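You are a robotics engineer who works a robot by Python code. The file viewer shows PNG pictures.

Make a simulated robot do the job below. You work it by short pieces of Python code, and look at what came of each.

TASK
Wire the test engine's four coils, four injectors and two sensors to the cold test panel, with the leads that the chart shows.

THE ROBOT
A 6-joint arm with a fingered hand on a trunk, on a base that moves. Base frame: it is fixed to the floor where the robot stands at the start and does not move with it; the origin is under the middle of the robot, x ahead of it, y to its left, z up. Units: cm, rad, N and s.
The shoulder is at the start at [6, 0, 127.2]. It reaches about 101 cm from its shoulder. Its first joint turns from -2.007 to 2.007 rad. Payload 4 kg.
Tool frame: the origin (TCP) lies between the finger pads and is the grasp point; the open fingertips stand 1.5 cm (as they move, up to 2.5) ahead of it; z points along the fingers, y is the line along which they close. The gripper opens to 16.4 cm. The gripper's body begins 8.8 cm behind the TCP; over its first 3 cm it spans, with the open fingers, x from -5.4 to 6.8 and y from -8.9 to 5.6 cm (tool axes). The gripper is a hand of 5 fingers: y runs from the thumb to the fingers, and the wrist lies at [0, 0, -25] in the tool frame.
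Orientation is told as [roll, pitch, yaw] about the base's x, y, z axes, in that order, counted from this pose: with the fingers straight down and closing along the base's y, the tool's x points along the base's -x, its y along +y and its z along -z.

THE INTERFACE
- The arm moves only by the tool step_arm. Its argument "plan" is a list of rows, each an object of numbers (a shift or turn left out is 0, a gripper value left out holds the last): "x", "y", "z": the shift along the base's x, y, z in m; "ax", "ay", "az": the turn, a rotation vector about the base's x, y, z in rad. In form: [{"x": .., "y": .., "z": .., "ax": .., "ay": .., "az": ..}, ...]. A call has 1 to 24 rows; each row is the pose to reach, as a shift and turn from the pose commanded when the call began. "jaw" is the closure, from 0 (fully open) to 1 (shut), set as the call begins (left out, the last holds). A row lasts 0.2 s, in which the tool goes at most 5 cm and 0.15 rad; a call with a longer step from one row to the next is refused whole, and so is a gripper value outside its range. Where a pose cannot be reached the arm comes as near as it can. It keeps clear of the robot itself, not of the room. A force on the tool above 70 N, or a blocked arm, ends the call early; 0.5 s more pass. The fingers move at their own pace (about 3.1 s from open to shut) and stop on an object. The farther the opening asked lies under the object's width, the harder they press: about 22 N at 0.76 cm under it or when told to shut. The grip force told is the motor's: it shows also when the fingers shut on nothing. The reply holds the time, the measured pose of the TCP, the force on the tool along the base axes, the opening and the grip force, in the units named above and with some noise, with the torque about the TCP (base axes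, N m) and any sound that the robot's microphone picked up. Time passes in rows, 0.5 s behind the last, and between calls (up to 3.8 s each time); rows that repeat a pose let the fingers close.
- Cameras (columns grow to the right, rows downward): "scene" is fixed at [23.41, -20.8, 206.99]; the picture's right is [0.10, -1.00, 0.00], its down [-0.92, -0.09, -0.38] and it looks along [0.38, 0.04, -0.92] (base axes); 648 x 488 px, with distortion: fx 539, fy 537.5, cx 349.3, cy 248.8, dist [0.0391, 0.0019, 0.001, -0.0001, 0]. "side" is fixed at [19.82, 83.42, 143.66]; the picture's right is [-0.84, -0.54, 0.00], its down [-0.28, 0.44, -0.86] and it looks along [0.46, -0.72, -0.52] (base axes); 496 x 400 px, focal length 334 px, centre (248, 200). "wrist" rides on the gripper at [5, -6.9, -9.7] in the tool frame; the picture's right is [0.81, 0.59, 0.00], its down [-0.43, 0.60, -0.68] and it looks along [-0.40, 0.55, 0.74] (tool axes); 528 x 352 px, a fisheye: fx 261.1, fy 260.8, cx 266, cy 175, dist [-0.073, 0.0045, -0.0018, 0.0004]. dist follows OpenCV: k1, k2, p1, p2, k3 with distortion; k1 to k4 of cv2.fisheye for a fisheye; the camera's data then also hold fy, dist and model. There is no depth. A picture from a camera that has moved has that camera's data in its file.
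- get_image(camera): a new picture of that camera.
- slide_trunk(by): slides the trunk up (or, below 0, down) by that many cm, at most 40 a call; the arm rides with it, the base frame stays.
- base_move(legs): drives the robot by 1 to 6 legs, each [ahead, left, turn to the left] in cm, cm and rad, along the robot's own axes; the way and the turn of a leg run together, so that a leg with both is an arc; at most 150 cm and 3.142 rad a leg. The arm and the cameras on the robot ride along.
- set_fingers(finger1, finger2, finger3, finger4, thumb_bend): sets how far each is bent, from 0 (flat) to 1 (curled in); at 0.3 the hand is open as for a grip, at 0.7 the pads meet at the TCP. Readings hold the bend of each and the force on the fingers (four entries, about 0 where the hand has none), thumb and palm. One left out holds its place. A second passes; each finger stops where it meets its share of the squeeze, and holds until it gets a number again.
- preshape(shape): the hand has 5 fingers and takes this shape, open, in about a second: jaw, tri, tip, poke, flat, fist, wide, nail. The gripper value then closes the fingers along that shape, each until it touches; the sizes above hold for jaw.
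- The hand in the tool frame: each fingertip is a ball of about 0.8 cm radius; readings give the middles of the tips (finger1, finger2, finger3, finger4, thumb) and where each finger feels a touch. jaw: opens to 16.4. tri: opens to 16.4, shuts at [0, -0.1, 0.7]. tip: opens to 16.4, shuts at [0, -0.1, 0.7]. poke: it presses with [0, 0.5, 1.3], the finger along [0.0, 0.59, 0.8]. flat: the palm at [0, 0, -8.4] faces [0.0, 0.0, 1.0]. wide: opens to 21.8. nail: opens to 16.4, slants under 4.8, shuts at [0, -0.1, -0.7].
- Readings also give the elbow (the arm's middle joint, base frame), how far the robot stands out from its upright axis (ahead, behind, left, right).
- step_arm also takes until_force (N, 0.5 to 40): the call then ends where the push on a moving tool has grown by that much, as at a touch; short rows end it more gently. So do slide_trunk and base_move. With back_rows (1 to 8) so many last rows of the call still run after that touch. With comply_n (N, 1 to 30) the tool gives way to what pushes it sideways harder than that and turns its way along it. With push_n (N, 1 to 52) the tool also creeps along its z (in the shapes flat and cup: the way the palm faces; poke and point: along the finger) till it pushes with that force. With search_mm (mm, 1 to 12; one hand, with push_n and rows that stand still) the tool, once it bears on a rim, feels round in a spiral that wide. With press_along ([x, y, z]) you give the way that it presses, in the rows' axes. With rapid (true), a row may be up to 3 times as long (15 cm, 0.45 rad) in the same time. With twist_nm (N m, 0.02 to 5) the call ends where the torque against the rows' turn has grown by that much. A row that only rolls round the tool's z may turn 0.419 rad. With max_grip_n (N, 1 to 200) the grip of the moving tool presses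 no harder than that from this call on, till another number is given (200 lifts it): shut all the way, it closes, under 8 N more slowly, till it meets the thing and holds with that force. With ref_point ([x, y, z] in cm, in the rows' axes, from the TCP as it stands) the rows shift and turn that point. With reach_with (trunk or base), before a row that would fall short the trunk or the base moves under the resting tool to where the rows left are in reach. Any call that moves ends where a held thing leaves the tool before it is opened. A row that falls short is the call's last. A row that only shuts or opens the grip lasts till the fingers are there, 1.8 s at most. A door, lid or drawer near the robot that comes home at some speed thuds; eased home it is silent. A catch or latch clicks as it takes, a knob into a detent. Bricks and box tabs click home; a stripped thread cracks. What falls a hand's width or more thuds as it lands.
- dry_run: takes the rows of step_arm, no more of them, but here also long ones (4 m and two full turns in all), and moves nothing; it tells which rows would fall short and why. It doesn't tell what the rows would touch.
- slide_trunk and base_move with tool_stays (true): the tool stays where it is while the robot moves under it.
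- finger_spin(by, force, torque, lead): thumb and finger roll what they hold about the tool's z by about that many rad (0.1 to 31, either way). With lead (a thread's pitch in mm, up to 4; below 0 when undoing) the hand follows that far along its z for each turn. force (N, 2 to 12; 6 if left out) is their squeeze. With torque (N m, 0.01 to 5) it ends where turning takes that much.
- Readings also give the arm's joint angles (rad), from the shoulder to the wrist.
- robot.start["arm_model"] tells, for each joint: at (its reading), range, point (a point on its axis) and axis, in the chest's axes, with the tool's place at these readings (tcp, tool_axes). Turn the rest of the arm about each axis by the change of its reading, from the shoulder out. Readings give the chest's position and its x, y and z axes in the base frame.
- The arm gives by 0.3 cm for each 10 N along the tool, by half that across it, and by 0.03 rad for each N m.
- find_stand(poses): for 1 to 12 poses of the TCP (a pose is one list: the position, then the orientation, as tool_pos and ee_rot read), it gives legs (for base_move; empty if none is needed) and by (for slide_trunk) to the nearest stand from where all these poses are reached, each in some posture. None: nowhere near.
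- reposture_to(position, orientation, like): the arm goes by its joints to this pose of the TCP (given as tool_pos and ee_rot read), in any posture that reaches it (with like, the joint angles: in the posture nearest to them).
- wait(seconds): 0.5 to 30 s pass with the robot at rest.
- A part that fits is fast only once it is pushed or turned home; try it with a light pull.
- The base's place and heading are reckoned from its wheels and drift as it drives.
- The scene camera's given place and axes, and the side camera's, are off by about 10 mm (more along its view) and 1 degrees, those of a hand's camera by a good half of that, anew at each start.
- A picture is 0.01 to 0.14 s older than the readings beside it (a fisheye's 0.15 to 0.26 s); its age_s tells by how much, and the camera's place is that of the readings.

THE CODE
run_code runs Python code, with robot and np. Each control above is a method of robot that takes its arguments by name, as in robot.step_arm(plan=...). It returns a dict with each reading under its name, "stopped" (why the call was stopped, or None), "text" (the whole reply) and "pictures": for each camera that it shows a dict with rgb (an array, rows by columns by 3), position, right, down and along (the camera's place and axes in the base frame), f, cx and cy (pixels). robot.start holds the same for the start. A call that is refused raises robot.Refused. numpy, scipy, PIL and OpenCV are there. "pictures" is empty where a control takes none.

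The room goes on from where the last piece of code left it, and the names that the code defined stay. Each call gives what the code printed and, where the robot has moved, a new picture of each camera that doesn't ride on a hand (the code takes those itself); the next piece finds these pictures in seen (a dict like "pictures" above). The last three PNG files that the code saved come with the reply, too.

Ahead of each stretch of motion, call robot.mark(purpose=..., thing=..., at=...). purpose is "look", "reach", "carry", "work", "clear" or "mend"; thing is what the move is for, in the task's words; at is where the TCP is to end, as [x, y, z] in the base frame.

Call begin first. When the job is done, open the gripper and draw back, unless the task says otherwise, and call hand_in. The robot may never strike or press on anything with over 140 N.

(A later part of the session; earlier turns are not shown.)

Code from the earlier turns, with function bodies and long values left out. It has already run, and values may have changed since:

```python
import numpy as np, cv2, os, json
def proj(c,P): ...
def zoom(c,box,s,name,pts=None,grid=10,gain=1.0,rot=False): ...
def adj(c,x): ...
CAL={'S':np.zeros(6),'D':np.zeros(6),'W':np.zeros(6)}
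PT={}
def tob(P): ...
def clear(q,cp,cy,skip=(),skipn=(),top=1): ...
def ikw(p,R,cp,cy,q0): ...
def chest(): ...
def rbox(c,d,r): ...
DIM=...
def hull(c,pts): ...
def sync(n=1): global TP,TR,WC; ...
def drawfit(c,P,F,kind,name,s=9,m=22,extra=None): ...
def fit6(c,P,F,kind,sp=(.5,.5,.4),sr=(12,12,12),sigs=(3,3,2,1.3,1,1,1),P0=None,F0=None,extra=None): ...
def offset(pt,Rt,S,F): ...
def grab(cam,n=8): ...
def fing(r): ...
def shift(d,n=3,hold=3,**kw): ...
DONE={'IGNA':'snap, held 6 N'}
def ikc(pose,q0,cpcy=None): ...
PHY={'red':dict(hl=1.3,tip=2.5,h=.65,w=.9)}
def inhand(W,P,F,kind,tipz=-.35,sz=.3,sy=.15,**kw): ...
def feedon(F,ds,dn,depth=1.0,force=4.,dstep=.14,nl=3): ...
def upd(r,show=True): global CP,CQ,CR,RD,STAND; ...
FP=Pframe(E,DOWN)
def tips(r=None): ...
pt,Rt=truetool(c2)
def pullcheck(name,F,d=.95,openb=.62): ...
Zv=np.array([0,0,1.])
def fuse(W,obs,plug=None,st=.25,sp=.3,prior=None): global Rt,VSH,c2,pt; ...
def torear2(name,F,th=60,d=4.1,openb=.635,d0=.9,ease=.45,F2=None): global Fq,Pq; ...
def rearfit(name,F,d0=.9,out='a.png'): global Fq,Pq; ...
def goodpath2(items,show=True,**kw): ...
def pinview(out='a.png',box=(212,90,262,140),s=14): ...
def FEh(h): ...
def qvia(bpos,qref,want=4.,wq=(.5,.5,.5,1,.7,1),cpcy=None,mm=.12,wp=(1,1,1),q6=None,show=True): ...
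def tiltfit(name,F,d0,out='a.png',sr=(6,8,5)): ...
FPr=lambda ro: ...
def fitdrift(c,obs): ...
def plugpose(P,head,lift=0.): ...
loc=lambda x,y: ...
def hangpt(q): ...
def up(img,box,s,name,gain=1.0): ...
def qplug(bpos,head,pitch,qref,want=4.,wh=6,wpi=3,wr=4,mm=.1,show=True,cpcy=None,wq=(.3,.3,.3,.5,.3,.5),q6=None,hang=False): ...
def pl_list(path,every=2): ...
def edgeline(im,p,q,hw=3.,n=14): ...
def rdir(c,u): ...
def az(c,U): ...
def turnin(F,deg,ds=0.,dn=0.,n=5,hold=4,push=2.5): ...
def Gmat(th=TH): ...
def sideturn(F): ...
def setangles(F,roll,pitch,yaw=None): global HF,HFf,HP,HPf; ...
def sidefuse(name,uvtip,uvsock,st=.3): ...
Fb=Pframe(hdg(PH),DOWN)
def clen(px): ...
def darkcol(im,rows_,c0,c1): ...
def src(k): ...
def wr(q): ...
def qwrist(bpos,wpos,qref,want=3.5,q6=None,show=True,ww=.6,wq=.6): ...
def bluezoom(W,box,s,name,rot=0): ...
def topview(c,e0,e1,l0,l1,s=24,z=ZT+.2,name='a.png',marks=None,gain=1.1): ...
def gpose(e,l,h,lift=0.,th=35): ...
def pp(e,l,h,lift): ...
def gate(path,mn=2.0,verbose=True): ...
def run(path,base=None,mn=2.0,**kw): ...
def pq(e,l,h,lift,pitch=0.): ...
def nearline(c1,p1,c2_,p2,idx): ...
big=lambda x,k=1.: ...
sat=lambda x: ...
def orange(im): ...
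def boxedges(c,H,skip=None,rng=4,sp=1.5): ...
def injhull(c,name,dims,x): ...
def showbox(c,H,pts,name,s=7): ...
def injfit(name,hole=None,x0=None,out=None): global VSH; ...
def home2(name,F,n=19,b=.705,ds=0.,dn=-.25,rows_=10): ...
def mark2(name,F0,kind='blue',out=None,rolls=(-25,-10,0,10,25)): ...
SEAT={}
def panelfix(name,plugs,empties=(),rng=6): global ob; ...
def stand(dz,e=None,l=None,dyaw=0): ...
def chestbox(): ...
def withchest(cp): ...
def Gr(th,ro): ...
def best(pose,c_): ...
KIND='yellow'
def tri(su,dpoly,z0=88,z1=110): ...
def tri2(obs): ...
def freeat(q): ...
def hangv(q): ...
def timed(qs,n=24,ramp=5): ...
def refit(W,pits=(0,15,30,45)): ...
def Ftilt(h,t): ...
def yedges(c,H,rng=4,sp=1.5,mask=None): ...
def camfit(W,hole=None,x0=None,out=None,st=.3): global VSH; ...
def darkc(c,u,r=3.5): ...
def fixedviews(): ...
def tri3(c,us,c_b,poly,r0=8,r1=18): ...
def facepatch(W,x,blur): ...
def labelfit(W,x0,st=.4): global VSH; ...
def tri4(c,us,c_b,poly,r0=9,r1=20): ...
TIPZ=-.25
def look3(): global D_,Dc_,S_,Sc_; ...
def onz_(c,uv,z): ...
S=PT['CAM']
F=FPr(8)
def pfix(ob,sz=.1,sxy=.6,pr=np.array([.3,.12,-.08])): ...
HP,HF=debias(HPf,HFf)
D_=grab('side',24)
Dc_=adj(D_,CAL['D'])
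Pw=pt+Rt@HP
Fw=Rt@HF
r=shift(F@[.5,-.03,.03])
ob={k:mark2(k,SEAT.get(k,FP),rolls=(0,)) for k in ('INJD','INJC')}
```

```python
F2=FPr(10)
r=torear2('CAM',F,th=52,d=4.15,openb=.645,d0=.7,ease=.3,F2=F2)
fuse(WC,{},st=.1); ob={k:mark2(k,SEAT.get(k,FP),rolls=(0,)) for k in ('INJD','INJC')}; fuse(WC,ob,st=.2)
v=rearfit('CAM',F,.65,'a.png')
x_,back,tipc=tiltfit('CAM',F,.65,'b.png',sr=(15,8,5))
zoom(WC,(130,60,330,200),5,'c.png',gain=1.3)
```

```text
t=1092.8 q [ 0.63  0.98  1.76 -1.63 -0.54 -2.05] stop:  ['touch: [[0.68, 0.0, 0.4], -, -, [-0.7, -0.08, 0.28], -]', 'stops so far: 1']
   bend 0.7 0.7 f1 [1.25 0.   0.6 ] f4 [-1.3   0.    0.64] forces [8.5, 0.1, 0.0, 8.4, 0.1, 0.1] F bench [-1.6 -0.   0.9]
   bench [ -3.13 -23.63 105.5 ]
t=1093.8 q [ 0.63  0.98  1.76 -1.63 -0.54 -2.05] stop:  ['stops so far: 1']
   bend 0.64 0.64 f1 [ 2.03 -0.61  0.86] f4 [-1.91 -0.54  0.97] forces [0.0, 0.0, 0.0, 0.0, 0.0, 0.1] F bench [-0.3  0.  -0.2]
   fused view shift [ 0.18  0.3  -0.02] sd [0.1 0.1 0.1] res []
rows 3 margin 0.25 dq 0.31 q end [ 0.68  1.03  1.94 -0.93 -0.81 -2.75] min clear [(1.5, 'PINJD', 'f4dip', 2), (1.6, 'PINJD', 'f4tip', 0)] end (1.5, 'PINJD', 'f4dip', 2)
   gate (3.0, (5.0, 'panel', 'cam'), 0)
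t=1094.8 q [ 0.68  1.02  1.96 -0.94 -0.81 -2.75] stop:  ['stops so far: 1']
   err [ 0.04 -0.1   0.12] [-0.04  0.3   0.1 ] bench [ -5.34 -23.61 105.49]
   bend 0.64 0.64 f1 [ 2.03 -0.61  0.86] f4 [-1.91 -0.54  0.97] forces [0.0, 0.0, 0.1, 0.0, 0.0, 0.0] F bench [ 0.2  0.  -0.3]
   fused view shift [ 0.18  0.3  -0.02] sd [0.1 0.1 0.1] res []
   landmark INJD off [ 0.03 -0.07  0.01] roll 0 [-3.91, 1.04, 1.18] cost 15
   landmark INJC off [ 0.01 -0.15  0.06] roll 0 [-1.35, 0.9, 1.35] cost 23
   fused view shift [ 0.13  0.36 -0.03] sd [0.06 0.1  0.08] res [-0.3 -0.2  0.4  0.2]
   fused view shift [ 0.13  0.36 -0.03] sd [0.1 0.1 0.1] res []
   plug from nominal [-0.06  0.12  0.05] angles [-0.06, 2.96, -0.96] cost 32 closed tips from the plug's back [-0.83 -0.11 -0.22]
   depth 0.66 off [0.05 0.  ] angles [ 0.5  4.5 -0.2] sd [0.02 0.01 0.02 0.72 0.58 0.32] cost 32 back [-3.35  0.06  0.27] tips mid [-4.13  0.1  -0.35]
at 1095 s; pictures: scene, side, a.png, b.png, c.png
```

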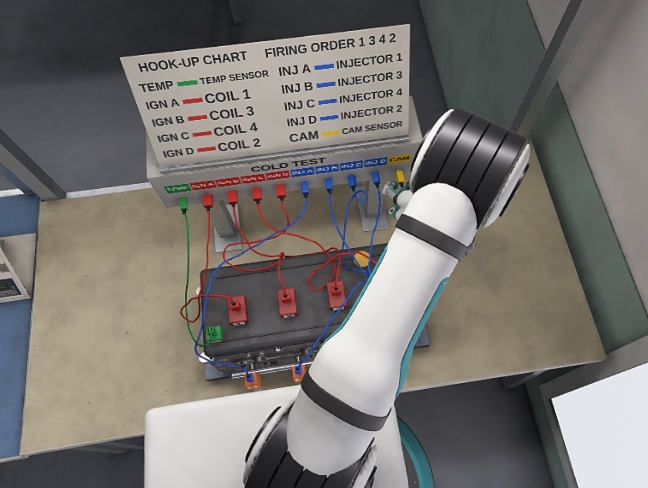

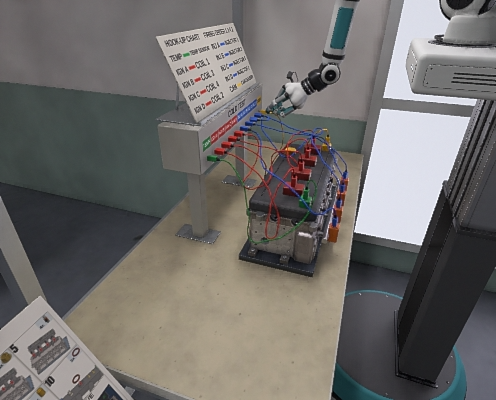

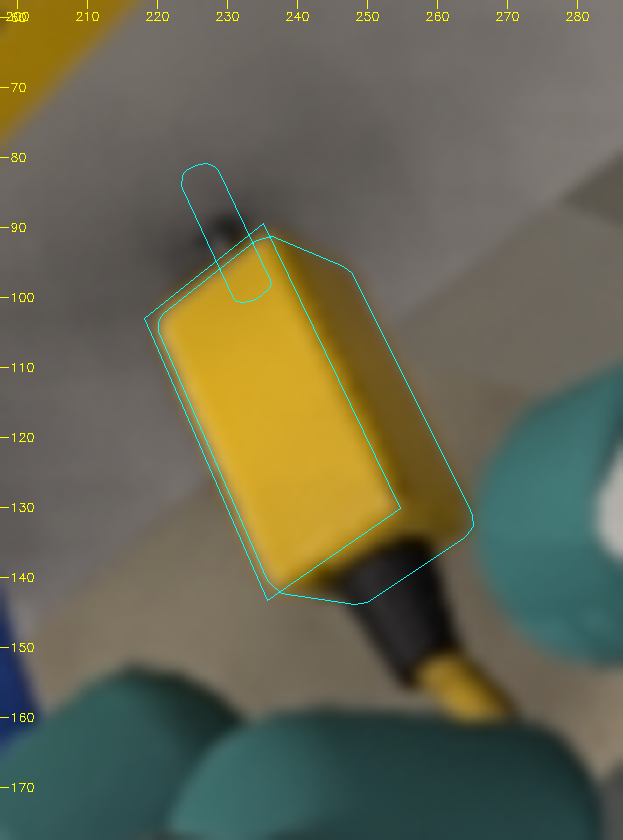

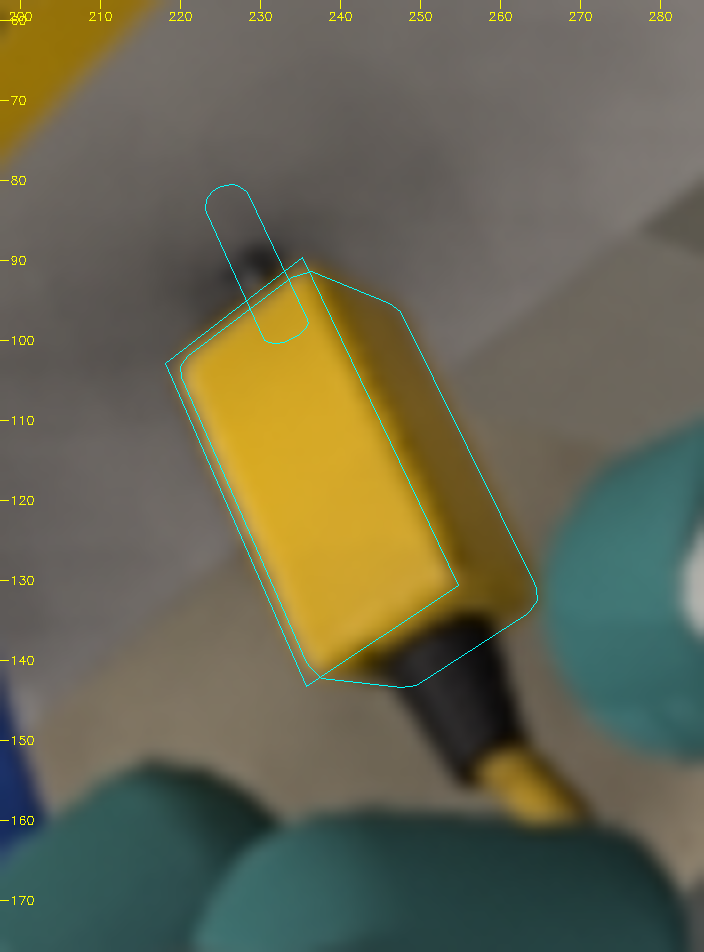

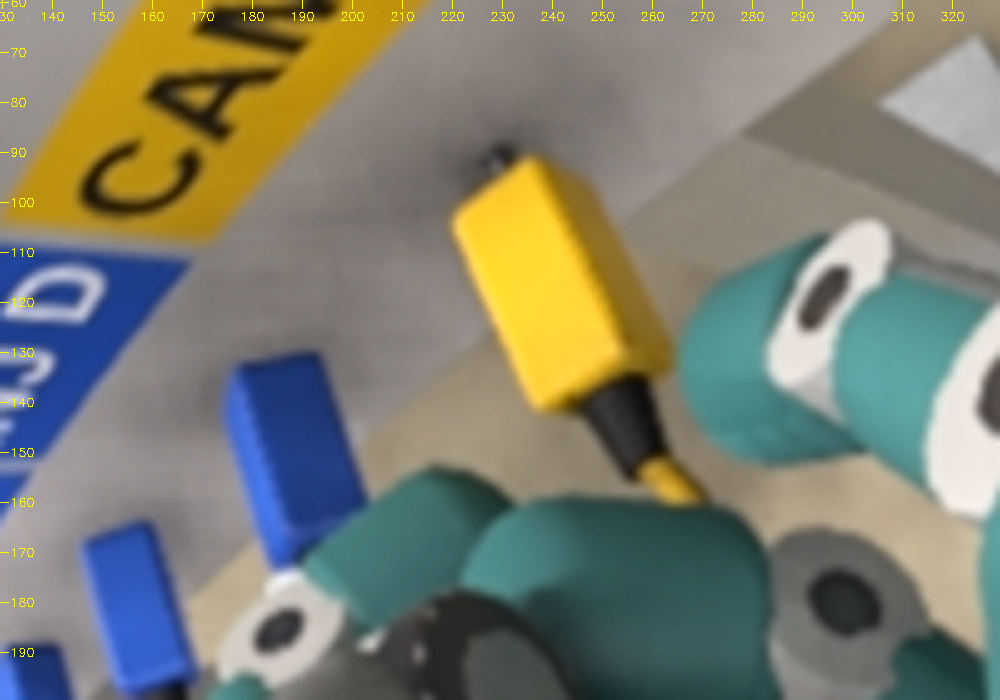

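```python
ok=home2('CAM',F,n=19,ds=0.,dn=-.3,rows_=11)
print(ok)
sync(8); fuse(WC,{},st=.1); ob={k:mark2(k,SEAT.get(k,FP),rolls=(0,)) for k in ('INJD','INJC')}; fuse(WC,ob,st=.2)
x_,back,tipc=tiltfit('CAM',F,1.3 if ok else .8,'b.png',sr=(15,8,5))
zoom(WC,(130,60,330,200),5,'c.png',gain=1.3)
```

```text
t=1096.1 q [ 0.68  1.02  1.96 -0.94 -0.81 -2.75] stop:  ['touch: [-, -, -, [-0.3, -0.12, 1.11], -]', 'stops so far: 1']
   bend 0.69 0.69 f1 [ 0.91 -0.35  0.9 ] f4 [-0.86 -0.32  0.99] forces [0.0, 0.0, 0.0, 1.0, 0.0, 0.2] F bench [0.  0.1 0.2]
t=1098.5 q [ 0.66  1.02  1.93 -0.94 -0.79 -2.72] stop:  ['touch: [[0.49, -0.46, 1.48], -, -, [-0.34, -0.32, 1.25], -]', 'heard: snap', 'stops so far: 1']
   bend 0.7 0.71 f1 [ 0.72 -0.23  0.87] f4 [-0.67 -0.26  0.88] forces [7.9, 0.0, 0.0, 10.7, 0.1, 0.1] F bench [-14.5  -0.    1.9]
   moved [ 0.85 -0.08 -0.42] end force [-16.3  -0.4  -1.9]
True
   fused view shift [ 0.13  0.36 -0.03] sd [0.1 0.1 0.1] res []
   landmark INJD off [-0.05  0.4  -0.23] roll 0 [1.49, -0.44, -1.06] cost 69
   landmark INJC off [-0.22  0.18 -0.01] roll 0 [-2.44, -0.86, -0.08] cost 25
   fused view shift [ 0.38  0.27 -0.07] sd [0.06 0.1  0.08] res [ 0.1  0.2 -0.1 -0.4]
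   depth 1.30 off [0.02 0.02] angles [-7.9  0.2 -1. ] sd [0.02 0.02 0.03 0.9  0.69 0.55] cost 25 back [-2.72  0.07  0.02] tips mid [-3.27  0.06 -0.5 ]
at 1099 s; pictures: scene, side, b.png, c.png
```

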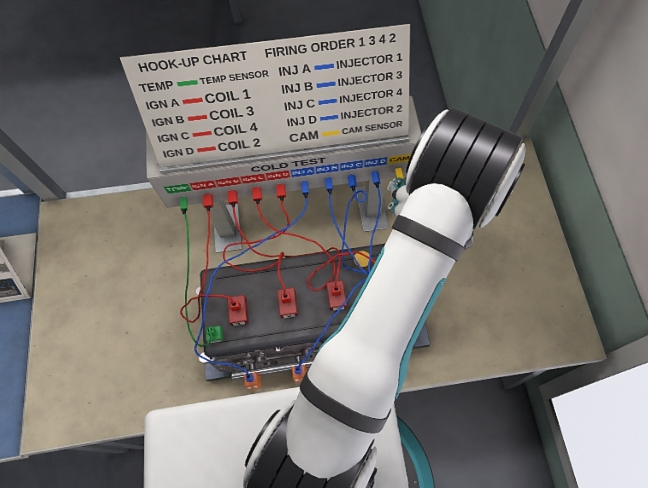

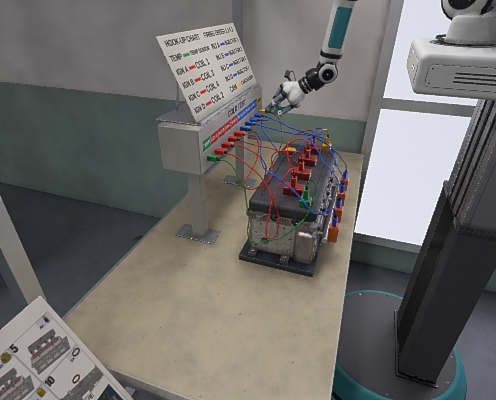

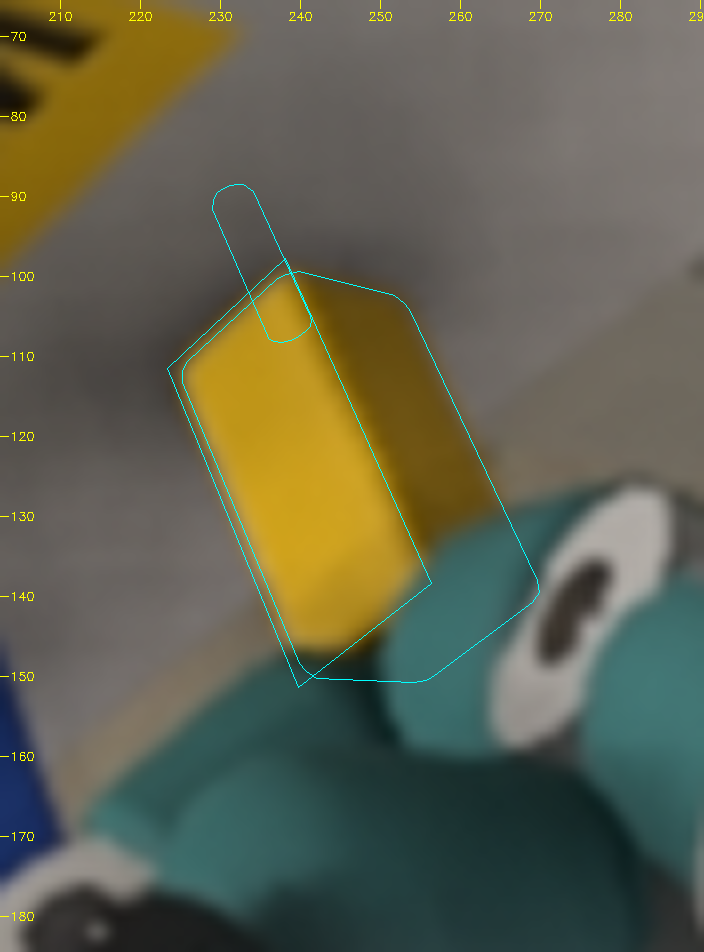

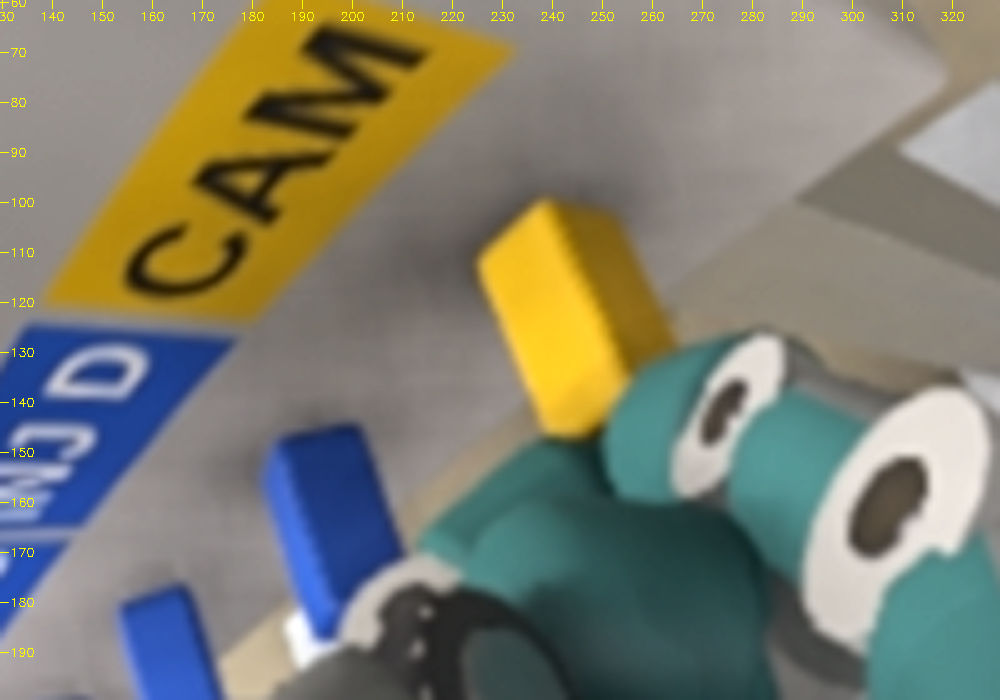

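```python
Wp=pullcheck('CAM',F,d=1.3,openb=.63)
sync(8); fuse(WC,{},st=.1); ob={k:mark2(k,SEAT.get(k,FP),rolls=(0,)) for k in ('INJD','INJC')}; fuse(WC,ob,st=.2)
x_,back,tipc=tiltfit('CAM',F,1.3,'b.png',sr=(15,8,5))
zoom(WC,(0,0,528,352),2,'c.png',gain=1.2)
print(DONE)
```

```text
t=1100.0 q [ 0.67  1.02  1.95 -0.93 -0.81 -2.74] stop: stopped in row 5: the held thing left the tool; the commanded pose is now t ['stops so far: 1']
   bend 0.69 0.69 f1 [ 0.93 -0.07  0.97] f4 [-0.85 -0.27  1.03] forces [0.1, 0.1, 0.1, 0.1, 0.1, 0.0] F bench [-0.1  0.1  0.8]
   bench [ -4.74 -23.63 105.8 ]
   pull -0.1 N
t=1101.1 q [ 0.67  1.02  1.95 -0.93 -0.81 -2.74] stop:  ['stops so far: 1']
   bend 0.63 0.63 f1 [ 2.07 -0.7   1.02] f4 [-2.06 -0.66  1.06] forces [0.1, 0.0, 0.0, 0.0, 0.0, 0.0] F bench [ 0.1 -0.1  0.3]
   fused view shift [ 0.38  0.27 -0.07] sd [0.1 0.1 0.1] res []
   landmark INJD off [ 0.27  0.17 -0.31] roll 0 [0.97, -0.4, -0.6] cost 25
   landmark INJC off [ 0.08 -0.08 -0.08] roll 0 [2.06, 0.18, 0.1] cost 20
   fused view shift [ 0.31  0.4  -0.02] sd [0.06 0.1  0.08] res [ 0.1  0.3 -0.2 -0.3]
   depth 1.36 off [-0.02  0.02] angles [-8.8  2.   0.5] sd [0.02 0.01 0.02 0.73 0.57 0.39] cost 32 back [-2.66 -0.04  0.12] tips mid [-3.18 -0.05 -0.67]
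{'IGNA': 'snap, held 6 N', 'c1': 'snap', 'c2': 'snap', 'IGND': 'snap', 'temp': 'snap', 'TEMP': 'snap', 'i1': 'snap', 'INJA': 'snap', 'c3': 'snap', 'IGNB': 'snap', 'c4': 'snap', 'IGNC': 'snap', 'i4': 'snap', 'i3': 'snap', 'INJC': 'snap', 'INJB': 'snap', 'INJD': 'snap', 'i2': 'snap', 'cam': 'snap', 'CAM': 'snap'}
at 1101 s; pictures: scene, side, b.png, c.png
```

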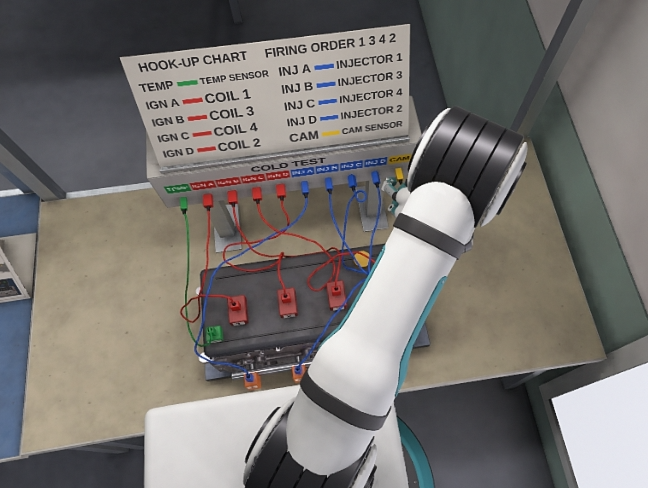

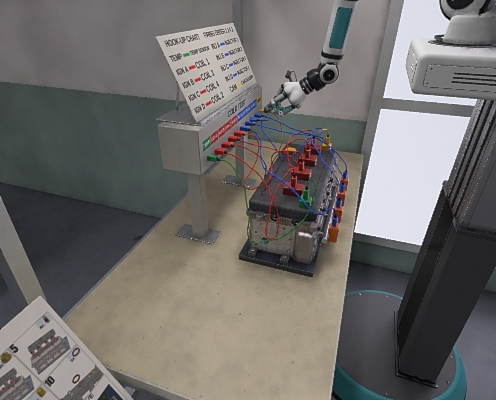

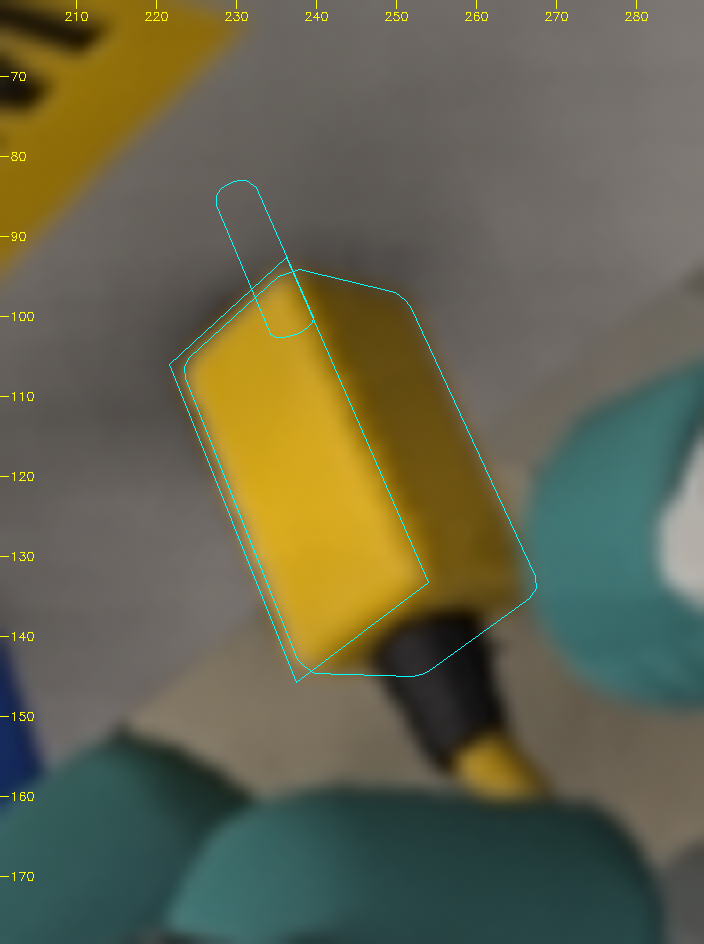

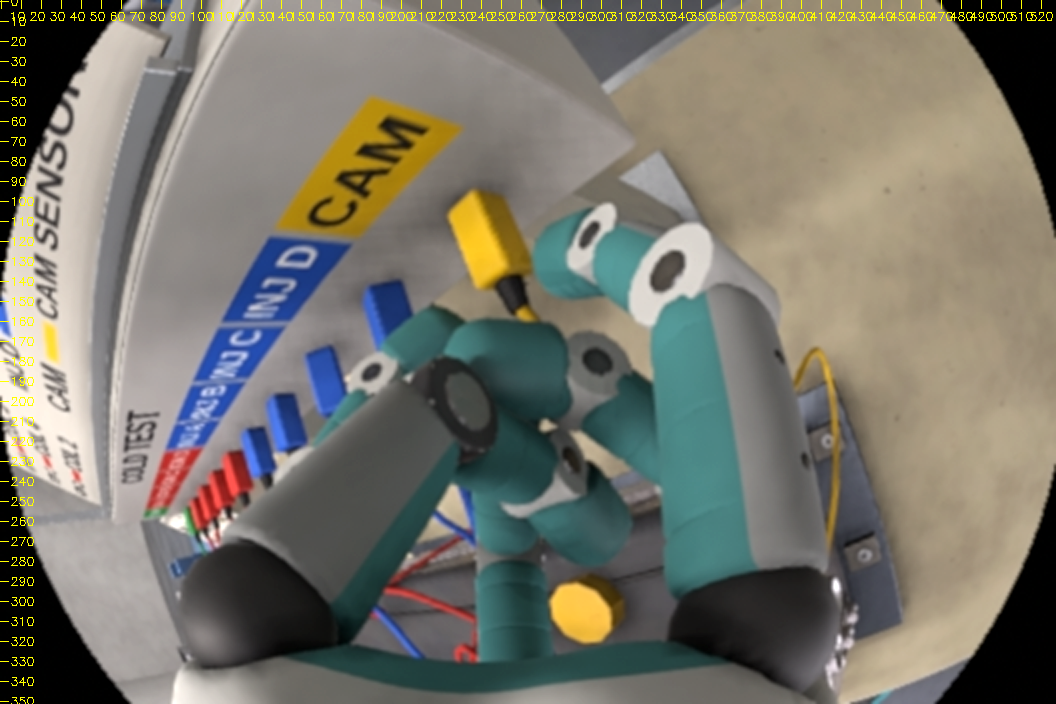

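```python
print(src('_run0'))
cc=chest()
q1=ikc((TP-F[:,0]*1.5+Zv*3.5,TR),CQ)
q2=qvia((-13,-27,117),q1+np.array([.08,-.12,.1,0,.1,0]),q6=-.4,want=5)
q3=qvia((-23,-35,123),q2+np.array([.25,-.1,.15,-.1,0,.1]),q6=-.4,want=8)
path=goodpath2([q1,q2,q3]); 
cp,cy=chest(); q=CQ
for i,(p,R) in enumerate(path):
    q,e=ikw(p,R,cp,cy,q); print(i,tob(p).round(0),q.round(2),clear(q,cp,cy,top=3))
```

```text
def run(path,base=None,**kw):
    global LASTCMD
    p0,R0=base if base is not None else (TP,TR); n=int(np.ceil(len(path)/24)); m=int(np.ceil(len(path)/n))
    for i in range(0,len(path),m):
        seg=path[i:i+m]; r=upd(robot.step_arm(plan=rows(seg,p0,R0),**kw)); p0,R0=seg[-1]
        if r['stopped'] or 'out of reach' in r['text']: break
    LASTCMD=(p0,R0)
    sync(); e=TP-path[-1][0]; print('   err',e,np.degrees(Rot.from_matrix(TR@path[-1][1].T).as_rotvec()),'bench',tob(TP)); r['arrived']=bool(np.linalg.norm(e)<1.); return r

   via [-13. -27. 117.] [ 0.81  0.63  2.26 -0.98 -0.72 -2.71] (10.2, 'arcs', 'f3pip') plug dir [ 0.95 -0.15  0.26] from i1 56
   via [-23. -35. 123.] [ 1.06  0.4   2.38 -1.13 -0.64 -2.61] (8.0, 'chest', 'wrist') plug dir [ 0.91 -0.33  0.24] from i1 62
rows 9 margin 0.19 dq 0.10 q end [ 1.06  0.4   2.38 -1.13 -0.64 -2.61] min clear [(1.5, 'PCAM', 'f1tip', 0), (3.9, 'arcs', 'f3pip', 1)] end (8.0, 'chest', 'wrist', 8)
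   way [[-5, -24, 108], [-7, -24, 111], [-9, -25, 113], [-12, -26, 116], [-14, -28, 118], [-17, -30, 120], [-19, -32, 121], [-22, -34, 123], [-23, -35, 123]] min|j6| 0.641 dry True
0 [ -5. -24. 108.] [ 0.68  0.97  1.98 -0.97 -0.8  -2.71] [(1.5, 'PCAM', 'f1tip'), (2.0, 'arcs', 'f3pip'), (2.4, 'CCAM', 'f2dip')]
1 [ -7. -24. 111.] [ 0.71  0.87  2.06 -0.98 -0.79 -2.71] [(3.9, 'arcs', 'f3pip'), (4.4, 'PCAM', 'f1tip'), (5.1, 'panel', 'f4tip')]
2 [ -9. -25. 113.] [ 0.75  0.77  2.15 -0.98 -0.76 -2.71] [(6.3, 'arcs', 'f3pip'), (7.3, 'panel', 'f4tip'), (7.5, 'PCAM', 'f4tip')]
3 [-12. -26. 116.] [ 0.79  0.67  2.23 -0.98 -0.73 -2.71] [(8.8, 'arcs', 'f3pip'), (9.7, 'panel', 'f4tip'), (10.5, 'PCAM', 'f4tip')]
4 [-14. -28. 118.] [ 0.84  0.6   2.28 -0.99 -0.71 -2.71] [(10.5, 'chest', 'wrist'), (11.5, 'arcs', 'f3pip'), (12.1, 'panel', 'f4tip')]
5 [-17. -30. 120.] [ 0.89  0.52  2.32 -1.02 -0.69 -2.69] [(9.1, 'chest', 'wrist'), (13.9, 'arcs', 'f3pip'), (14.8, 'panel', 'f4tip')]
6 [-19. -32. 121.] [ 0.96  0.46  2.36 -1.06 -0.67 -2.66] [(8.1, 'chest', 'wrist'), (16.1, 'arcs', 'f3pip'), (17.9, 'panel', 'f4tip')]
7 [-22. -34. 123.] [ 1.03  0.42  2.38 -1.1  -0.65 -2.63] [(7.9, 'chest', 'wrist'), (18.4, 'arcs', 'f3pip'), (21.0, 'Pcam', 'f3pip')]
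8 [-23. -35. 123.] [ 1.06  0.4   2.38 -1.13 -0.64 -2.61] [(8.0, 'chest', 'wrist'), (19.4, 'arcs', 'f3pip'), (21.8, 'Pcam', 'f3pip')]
at 1101 s; pictures: scene, side
```

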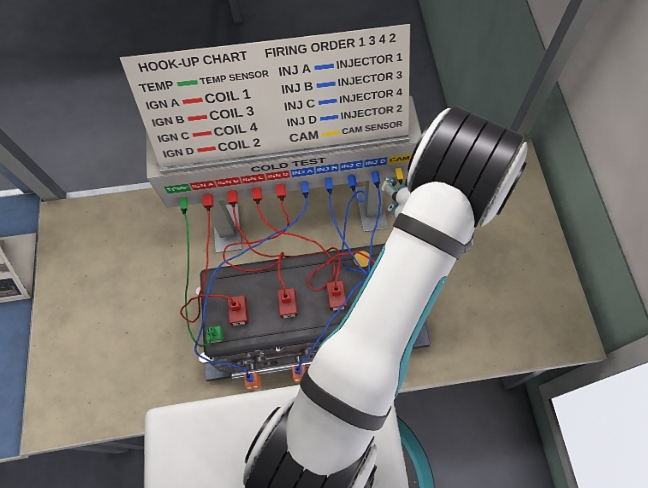

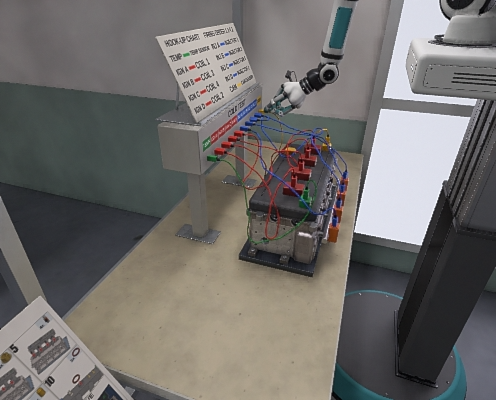

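```python
q2=qvia((-12,-28,116),q1+np.array([.1,-.12,.1,0,.1,0]),q6=-.4,want=5)
q3=qvia((-21,-43,119),q2+np.array([.3,-.05,0,-.1,.05,.1]),q6=-.4,want=9)
path=goodpath2([q1,q2,q3])
cp,cy=chest(); q=CQ; cl=[]
for i,(p,R) in enumerate(path):
    q,e=ikw(p,R,cp,cy,q); c_=clear(q,cp,cy,skip=('chest',)); cl.append(c_[0]); print(i,tob(p).round(0),q.round(2),c_)
k=next(i for i,v in enumerate(cl) if v>11)
print('open from row',k+1)
if min(cl[k:])>10.5 and k<len(path)-3:
    robot.mark(purpose='clear',thing='plug in CAM socket of the panel',at=path[-1][0].round(1).tolist())
    r=run(path[:k+1]); fing(r)
    r=run(path[k+1:],base=path[k],jaw=0.); fing(r)
    print(r['text'][:700])
```

```text
via [-12. -28. 116.] [ 0.81  0.67  2.21 -0.98 -0.72 -2.71] (9.8, 'panel', 'f4tip') plug dir [ 0.95 -0.15  0.26] from i1 57
   via [-21. -43. 119.] [ 1.1   0.63  2.15 -1.08 -0.67 -2.61] (13.2, 'chest', 'wrist') plug dir [ 0.88 -0.4   0.27] from i1 67
rows 9 margin 0.29 dq 0.11 q end [ 1.1   0.63  2.15 -1.08 -0.67 -2.61] min clear [(1.6, 'PCAM', 'f1tip', 0), (4.3, 'arcs', 'f3pip', 1)] end (13.2, 'chest', 'wrist', 8)
   way [[-6, -24, 108], [-7, -25, 111], [-10, -26, 114], [-12, -28, 116], [-14, -32, 117], [-16, -35, 117], [-18, -38, 118], [-20, -42, 119], [-21, -43, 119]] min|j6| 0.666 dry True
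0 [ -6. -24. 108.] [ 0.69  0.96  1.99 -0.97 -0.8  -2.71] (1.6, 'PCAM', 'f1tip')
1 [ -7. -25. 111.] [ 0.72  0.85  2.07 -0.98 -0.78 -2.71] (4.3, 'arcs', 'f3pip')
2 [-10. -26. 114.] [ 0.76  0.75  2.16 -0.98 -0.75 -2.71] (7.3, 'arcs', 'f3pip')
3 [-12. -28. 116.] [ 0.81  0.68  2.21 -0.98 -0.71 -2.71] (9.8, 'panel', 'f4tip')
4 [-14. -32. 117.] [ 0.88  0.66  2.21 -1.   -0.69 -2.7 ] (11.9, 'panel', 'f4tip')
5 [-16. -35. 117.] [ 0.94  0.64  2.2  -1.02 -0.68 -2.68] (14.8, 'panel', 'f4tip')
6 [-18. -38. 118.] [ 1.01  0.63  2.18 -1.04 -0.67 -2.65] (18.0, 'panel', 'f4tip')
7 [-20. -42. 119.] [ 1.07  0.63  2.16 -1.07 -0.67 -2.62] (21.2, 'arcs', 'f3pip')
8 [-21. -43. 119.] [ 1.1   0.63  2.15 -1.08 -0.67 -2.61] (20.6, 'wall', 'cam')
open from row 5
   gate (5.6, (7.6, 'CCAM', 'kn'), 0)
t=1102.6 q [ 0.87  0.66  2.21 -0.99 -0.69 -2.7 ] stop:  ['stops so far: 1']
   err [ 0.27  0.11 -0.17] [0.01 0.16 0.07] bench [-13.71 -31.6  116.46]
   bend 0.63 0.63 f1 [ 2.07 -0.7   1.02] f4 [-2.06 -0.66  1.06] forces [0.1, 0.1, 0.0, 0.0, 0.0, 0.0] F bench [1.1 0.2 0.6]
   gate (9.7, (11.7, 'chest', 'wrist'), 0)
t=1104.6 q [ 1.1   0.62  2.15 -1.08 -0.67 -2.61] stop:  ['stops so far: 1']
   err [-0.19  0.    0.24] [ 0.13 -0.01  0.2 ] bench [-21.18 -42.95 119.24]
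   bend 0.37 0.37 f1 [ 7.11 -2.32  1.1 ] f4 [-7.11 -2.34  1.07] forces [0.1, 0.0, 0.0, 0.1, 0.0, 0.1] F bench [ 0.4 -0.9  0.2]
clock: 1104.6
tool_pos: [70.83, -51.21, 119.17]
ee_rot: [-0.887, -0.089, 1.409]
wrist_force: [0.6, -0.8, 0.2]
ft_torque: [0.03, 0.0, 0.0]
grip_width: 12.82
grip_force: 0.1
shape: jaw
bend: [0.37, 0.37, 0.37, 0.37, 0.39]
finger forces: [0.1, 0.0, 0.0, 0.1, 0.0, 0.1]
fingertips: [[7.11, -2.32, 0.8], [4.37, 6.07, 0.69], [-4.33, 6.03, 0.69], [-7.11, -2.34, 0.77], [0.02, -7.69, 0.72]]
joint angles: [1.1, 0.62, 0.0, 2.155, -1.08, -0.667, -2.609]
elbow: [39.73, -35.55, 171.35]
joints allow a turn about the tool's z of: [5.585, -0.349]
trunk travel left (down, up): [-97.6, 1.4]
robot x, y, heading: [18.66, -18.8, 0.232]
stands out: [49.5, 33.2, 32.0, 52.0]
chest position: [18.55, -18.98, 144.85]
che
at 1105 s; pictures: scene, side
```

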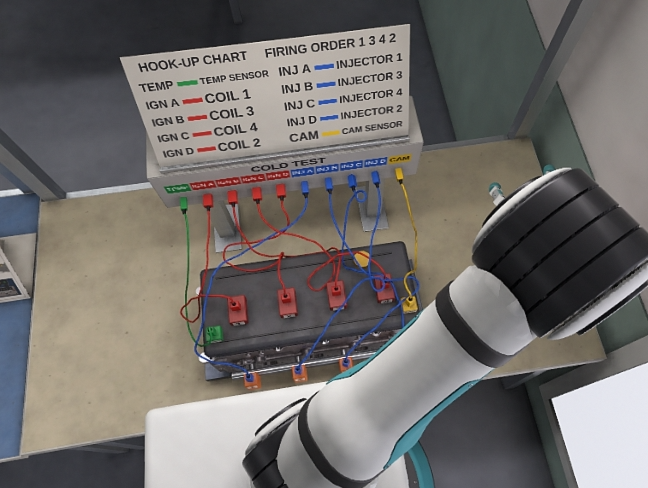

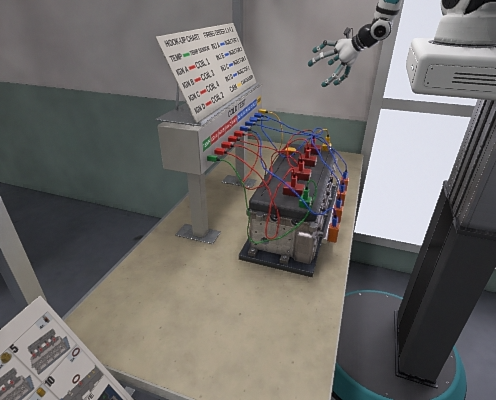

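```python
D_=grab('side',24); Dc_=adj(D_,CAL['D']); S_=grab('scene',24); Sc_=adj(S_,CAL['S']); sync(10)
zoom(S_,(160,145,440,400),5,'a.png',grid=20,gain=1.15)
zoom(D_,(195,95,360,255),8,'b.png',grid=20,gain=1.2)
zoom(WC,(0,0,528,352),2.5,'c.png',grid=50,gain=1.1)
```

```text
at 1105 s; pictures: a.png, b.png, c.png
```

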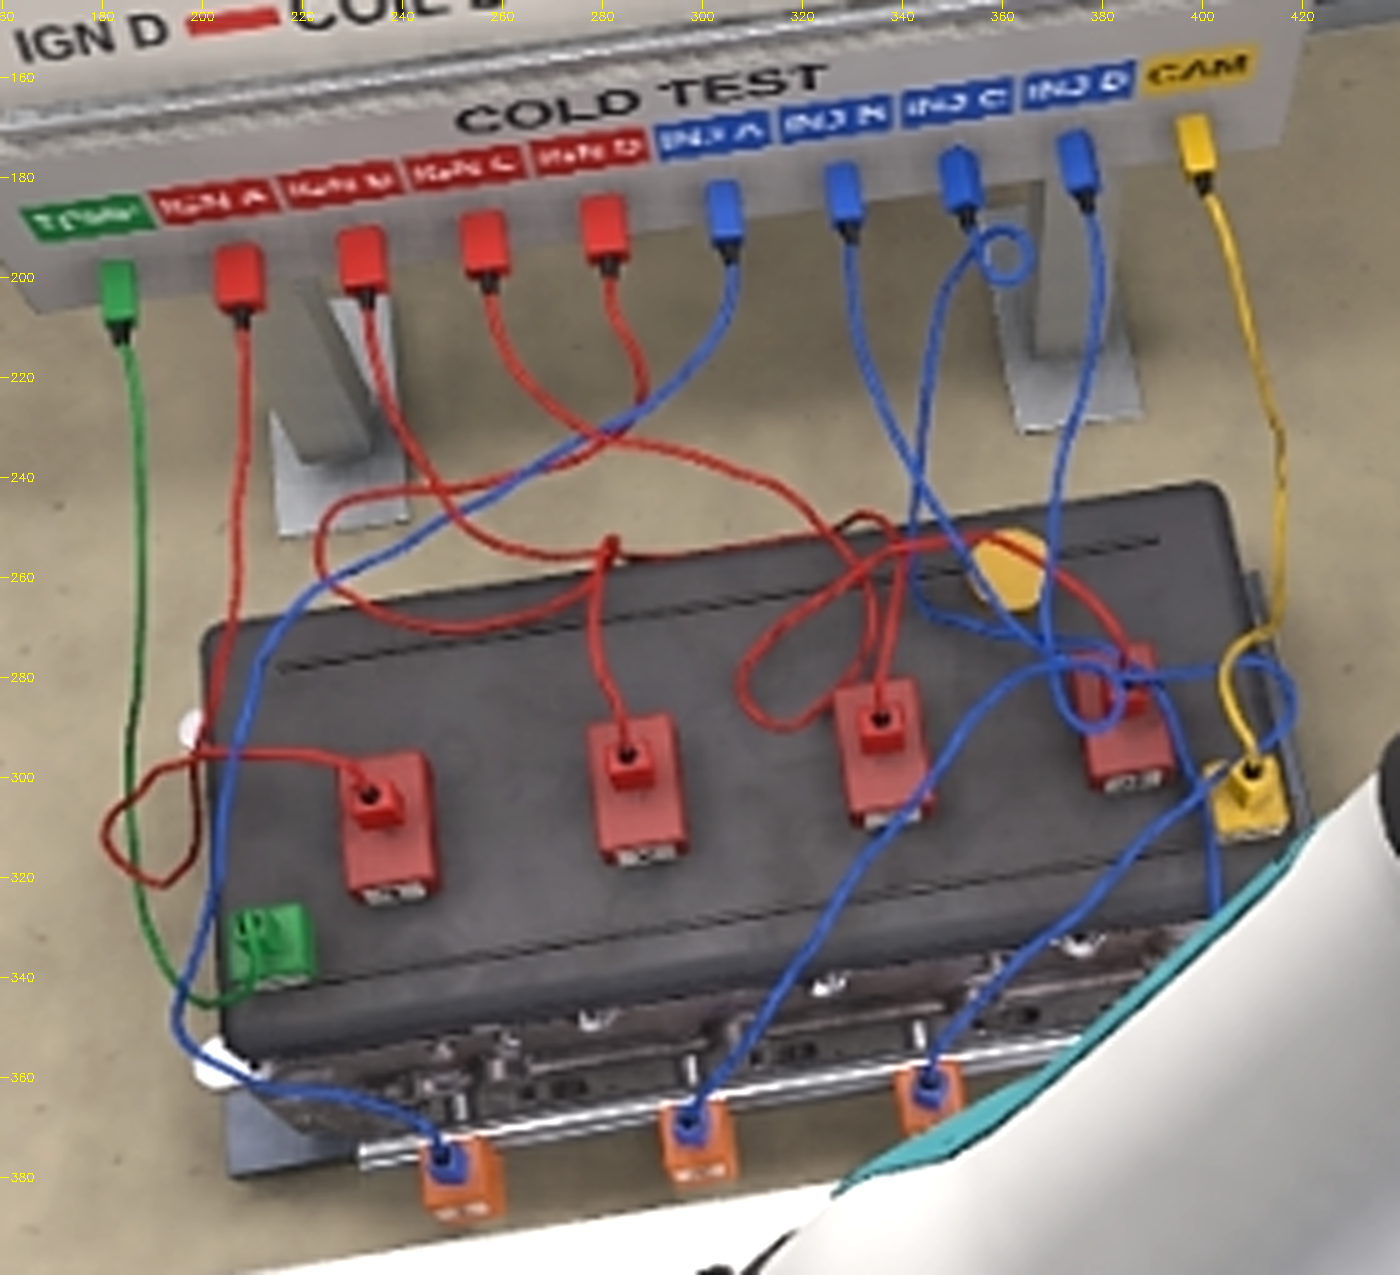

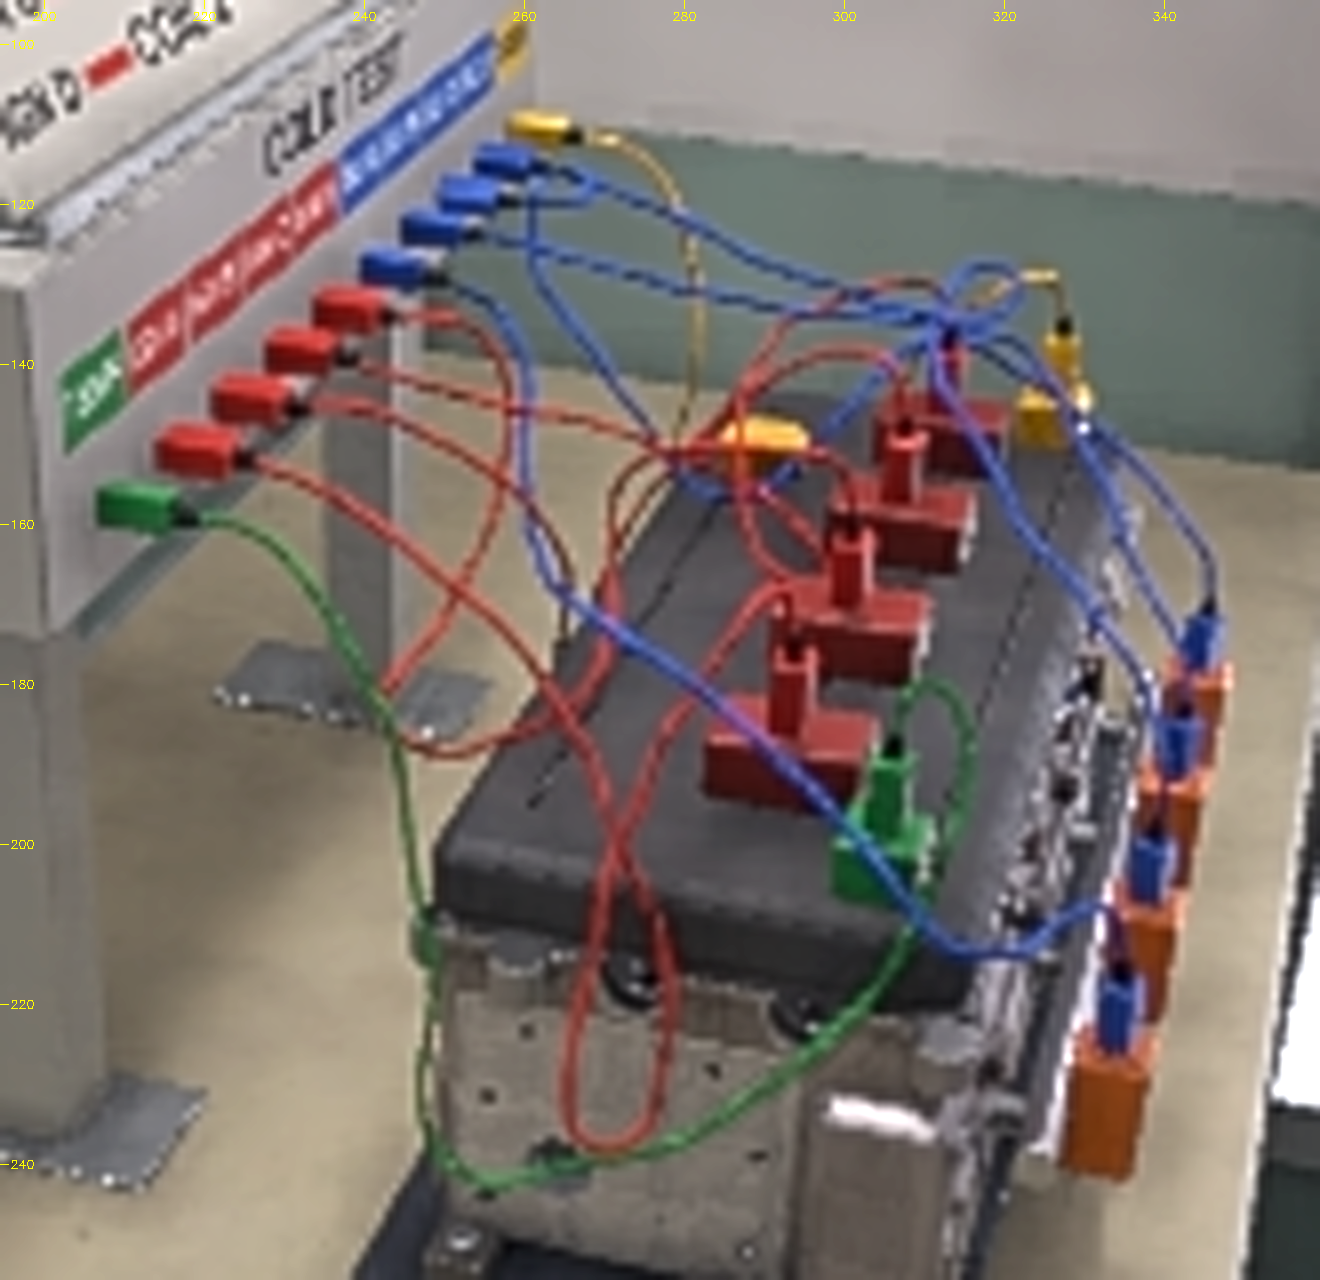

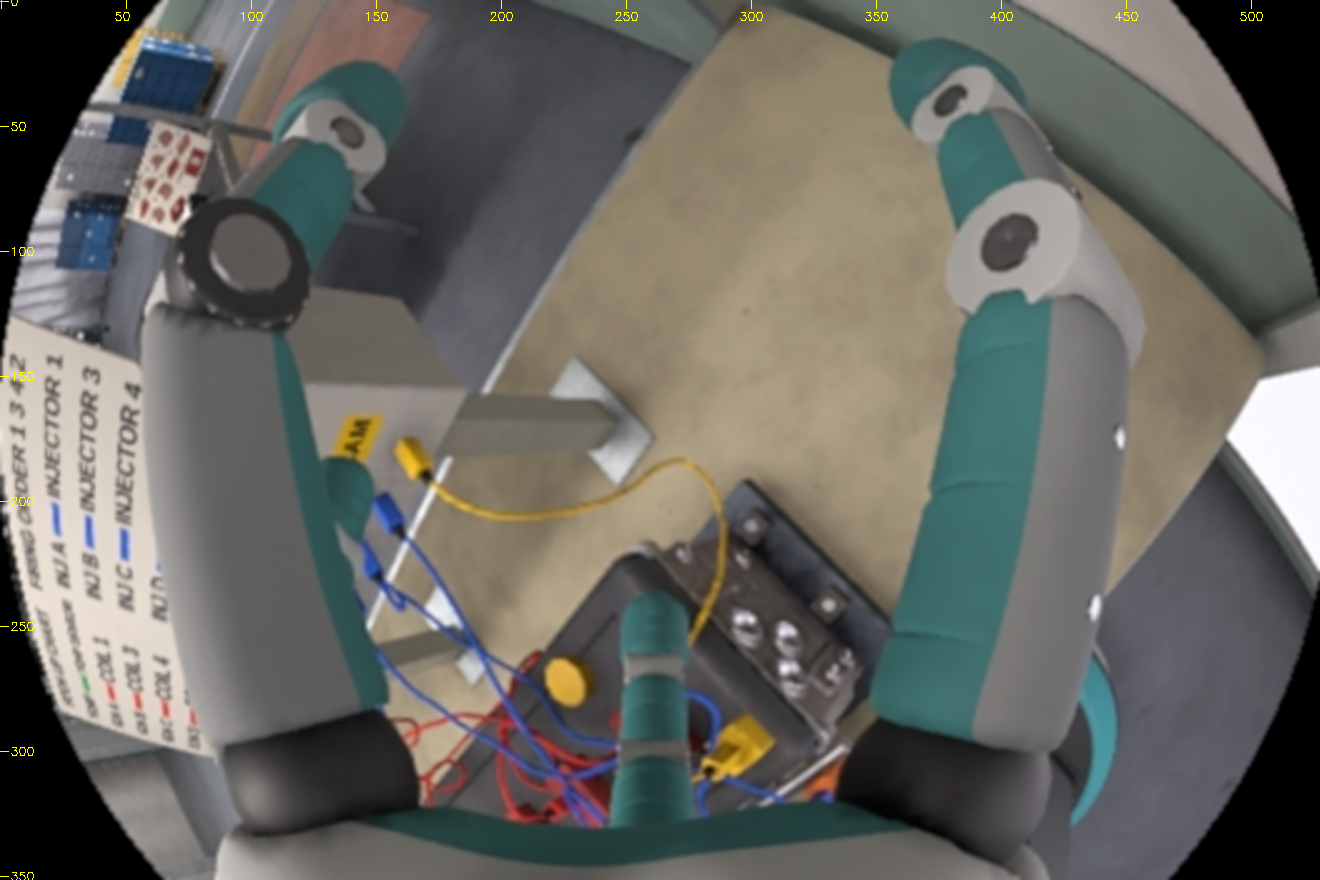

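```python
def kindof(n):
    if n in('TEMP','temp'): return 'green'
    if n in('CAM','cam'): return 'yellow'
    return 'red' if n.startswith(('IGN','c')) else 'blue'
tiles=[]
for n in ['TEMP','IGNA','IGNB','IGNC','IGND','INJA','INJB','INJC','INJD','CAM','temp','c1','c2','c3','c4','cam','i1','i2','i3','i4']:
    k=kindof(n); best=None
    hl=PHY[k]['hl']
    cands=[FPr(r_) for r_ in (0,25,-25)] if n.isupper() else [FEh(h_) for h_ in (0,30,60,90)]
    for F0 in cands:
        P0=PT[n]-F0[:,0]*(hl+.2)
        try:
            o=fit6(Dc_,P0,F0,k,sp=(.5,.08,.08),sr=(8,1,1))
        except Exception as ex:
            continue
        if best is None or o[2]['cost']<best[2]['cost']: best=o; Fb=F0
    gap=-((best[0]-PT[n])@Fb[:,0])-hl
    print('%-5s gap %.2f cost %s'%(n,gap,best[2]['cost']))
from PIL import Image, ImageDraw
ims=[]
for n in ['TEMP','IGNA','IGNB','IGNC','IGND','INJA','INJB','INJC','INJD','CAM','temp','c1','c2','c3','c4','cam','i1','i2','i3','i4']:
    k=kindof(n); F0=FP if n.isupper() else FEh(0); hl=PHY[k]['hl']
    u=proj(Dc_,PT[n]-F0[:,0]*hl)[0]; x0,y0=int(round(u[0]))-10,int(round(u[1]))-10; s=12
    im=Image.fromarray(np.clip(D_['f32'][y0:y0+21,x0:x0+21]*1.25,0,255).astype(np.uint8)).resize((21*s,21*s),Image.BICUBIC); d=ImageDraw.Draw(im)
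    H=hull(Dc_,(F0@rbox(np.zeros(3),np.array(DIM[k]['b']),.1).T).T+PT[n]-F0[:,0]*(hl+.03)); H=(H-[x0,y0]+.5)*s
    d.line([tuple(p) for p in H]+[tuple(H[0])],fill=(0,255,255)); d.text((3,3),n,fill=(255,255,0)); ims.append(np.array(im))
Image.fromarray(np.vstack([np.hstack(ims[i:i+5]) for i in range(0,20,5)])).save('a.png')
```

```text
TEMP  gap 0.08 cost 64
IGNA  gap 0.19 cost 90
IGNB  gap 0.11 cost 119
IGNC  gap 0.23 cost 117
IGND  gap 0.26 cost 145
INJA  gap 0.27 cost 150
INJB  gap 0.20 cost 152
INJC  gap 0.28 cost 162
INJD  gap 0.27 cost 156
CAM   gap 0.06 cost 122
temp  gap 0.09 cost 80
c1    gap -0.02 cost 103
c2    gap 0.02 cost 112
c3    gap 0.08 cost 118
c4    gap -0.06 cost 120
cam   gap -0.08 cost 124
i1    gap 0.19 cost 187
i2    gap 0.80 cost 208
i3    gap 0.90 cost 179
i4    gap 0.09 cost 103
at 1105 s; pictures: a.png
```

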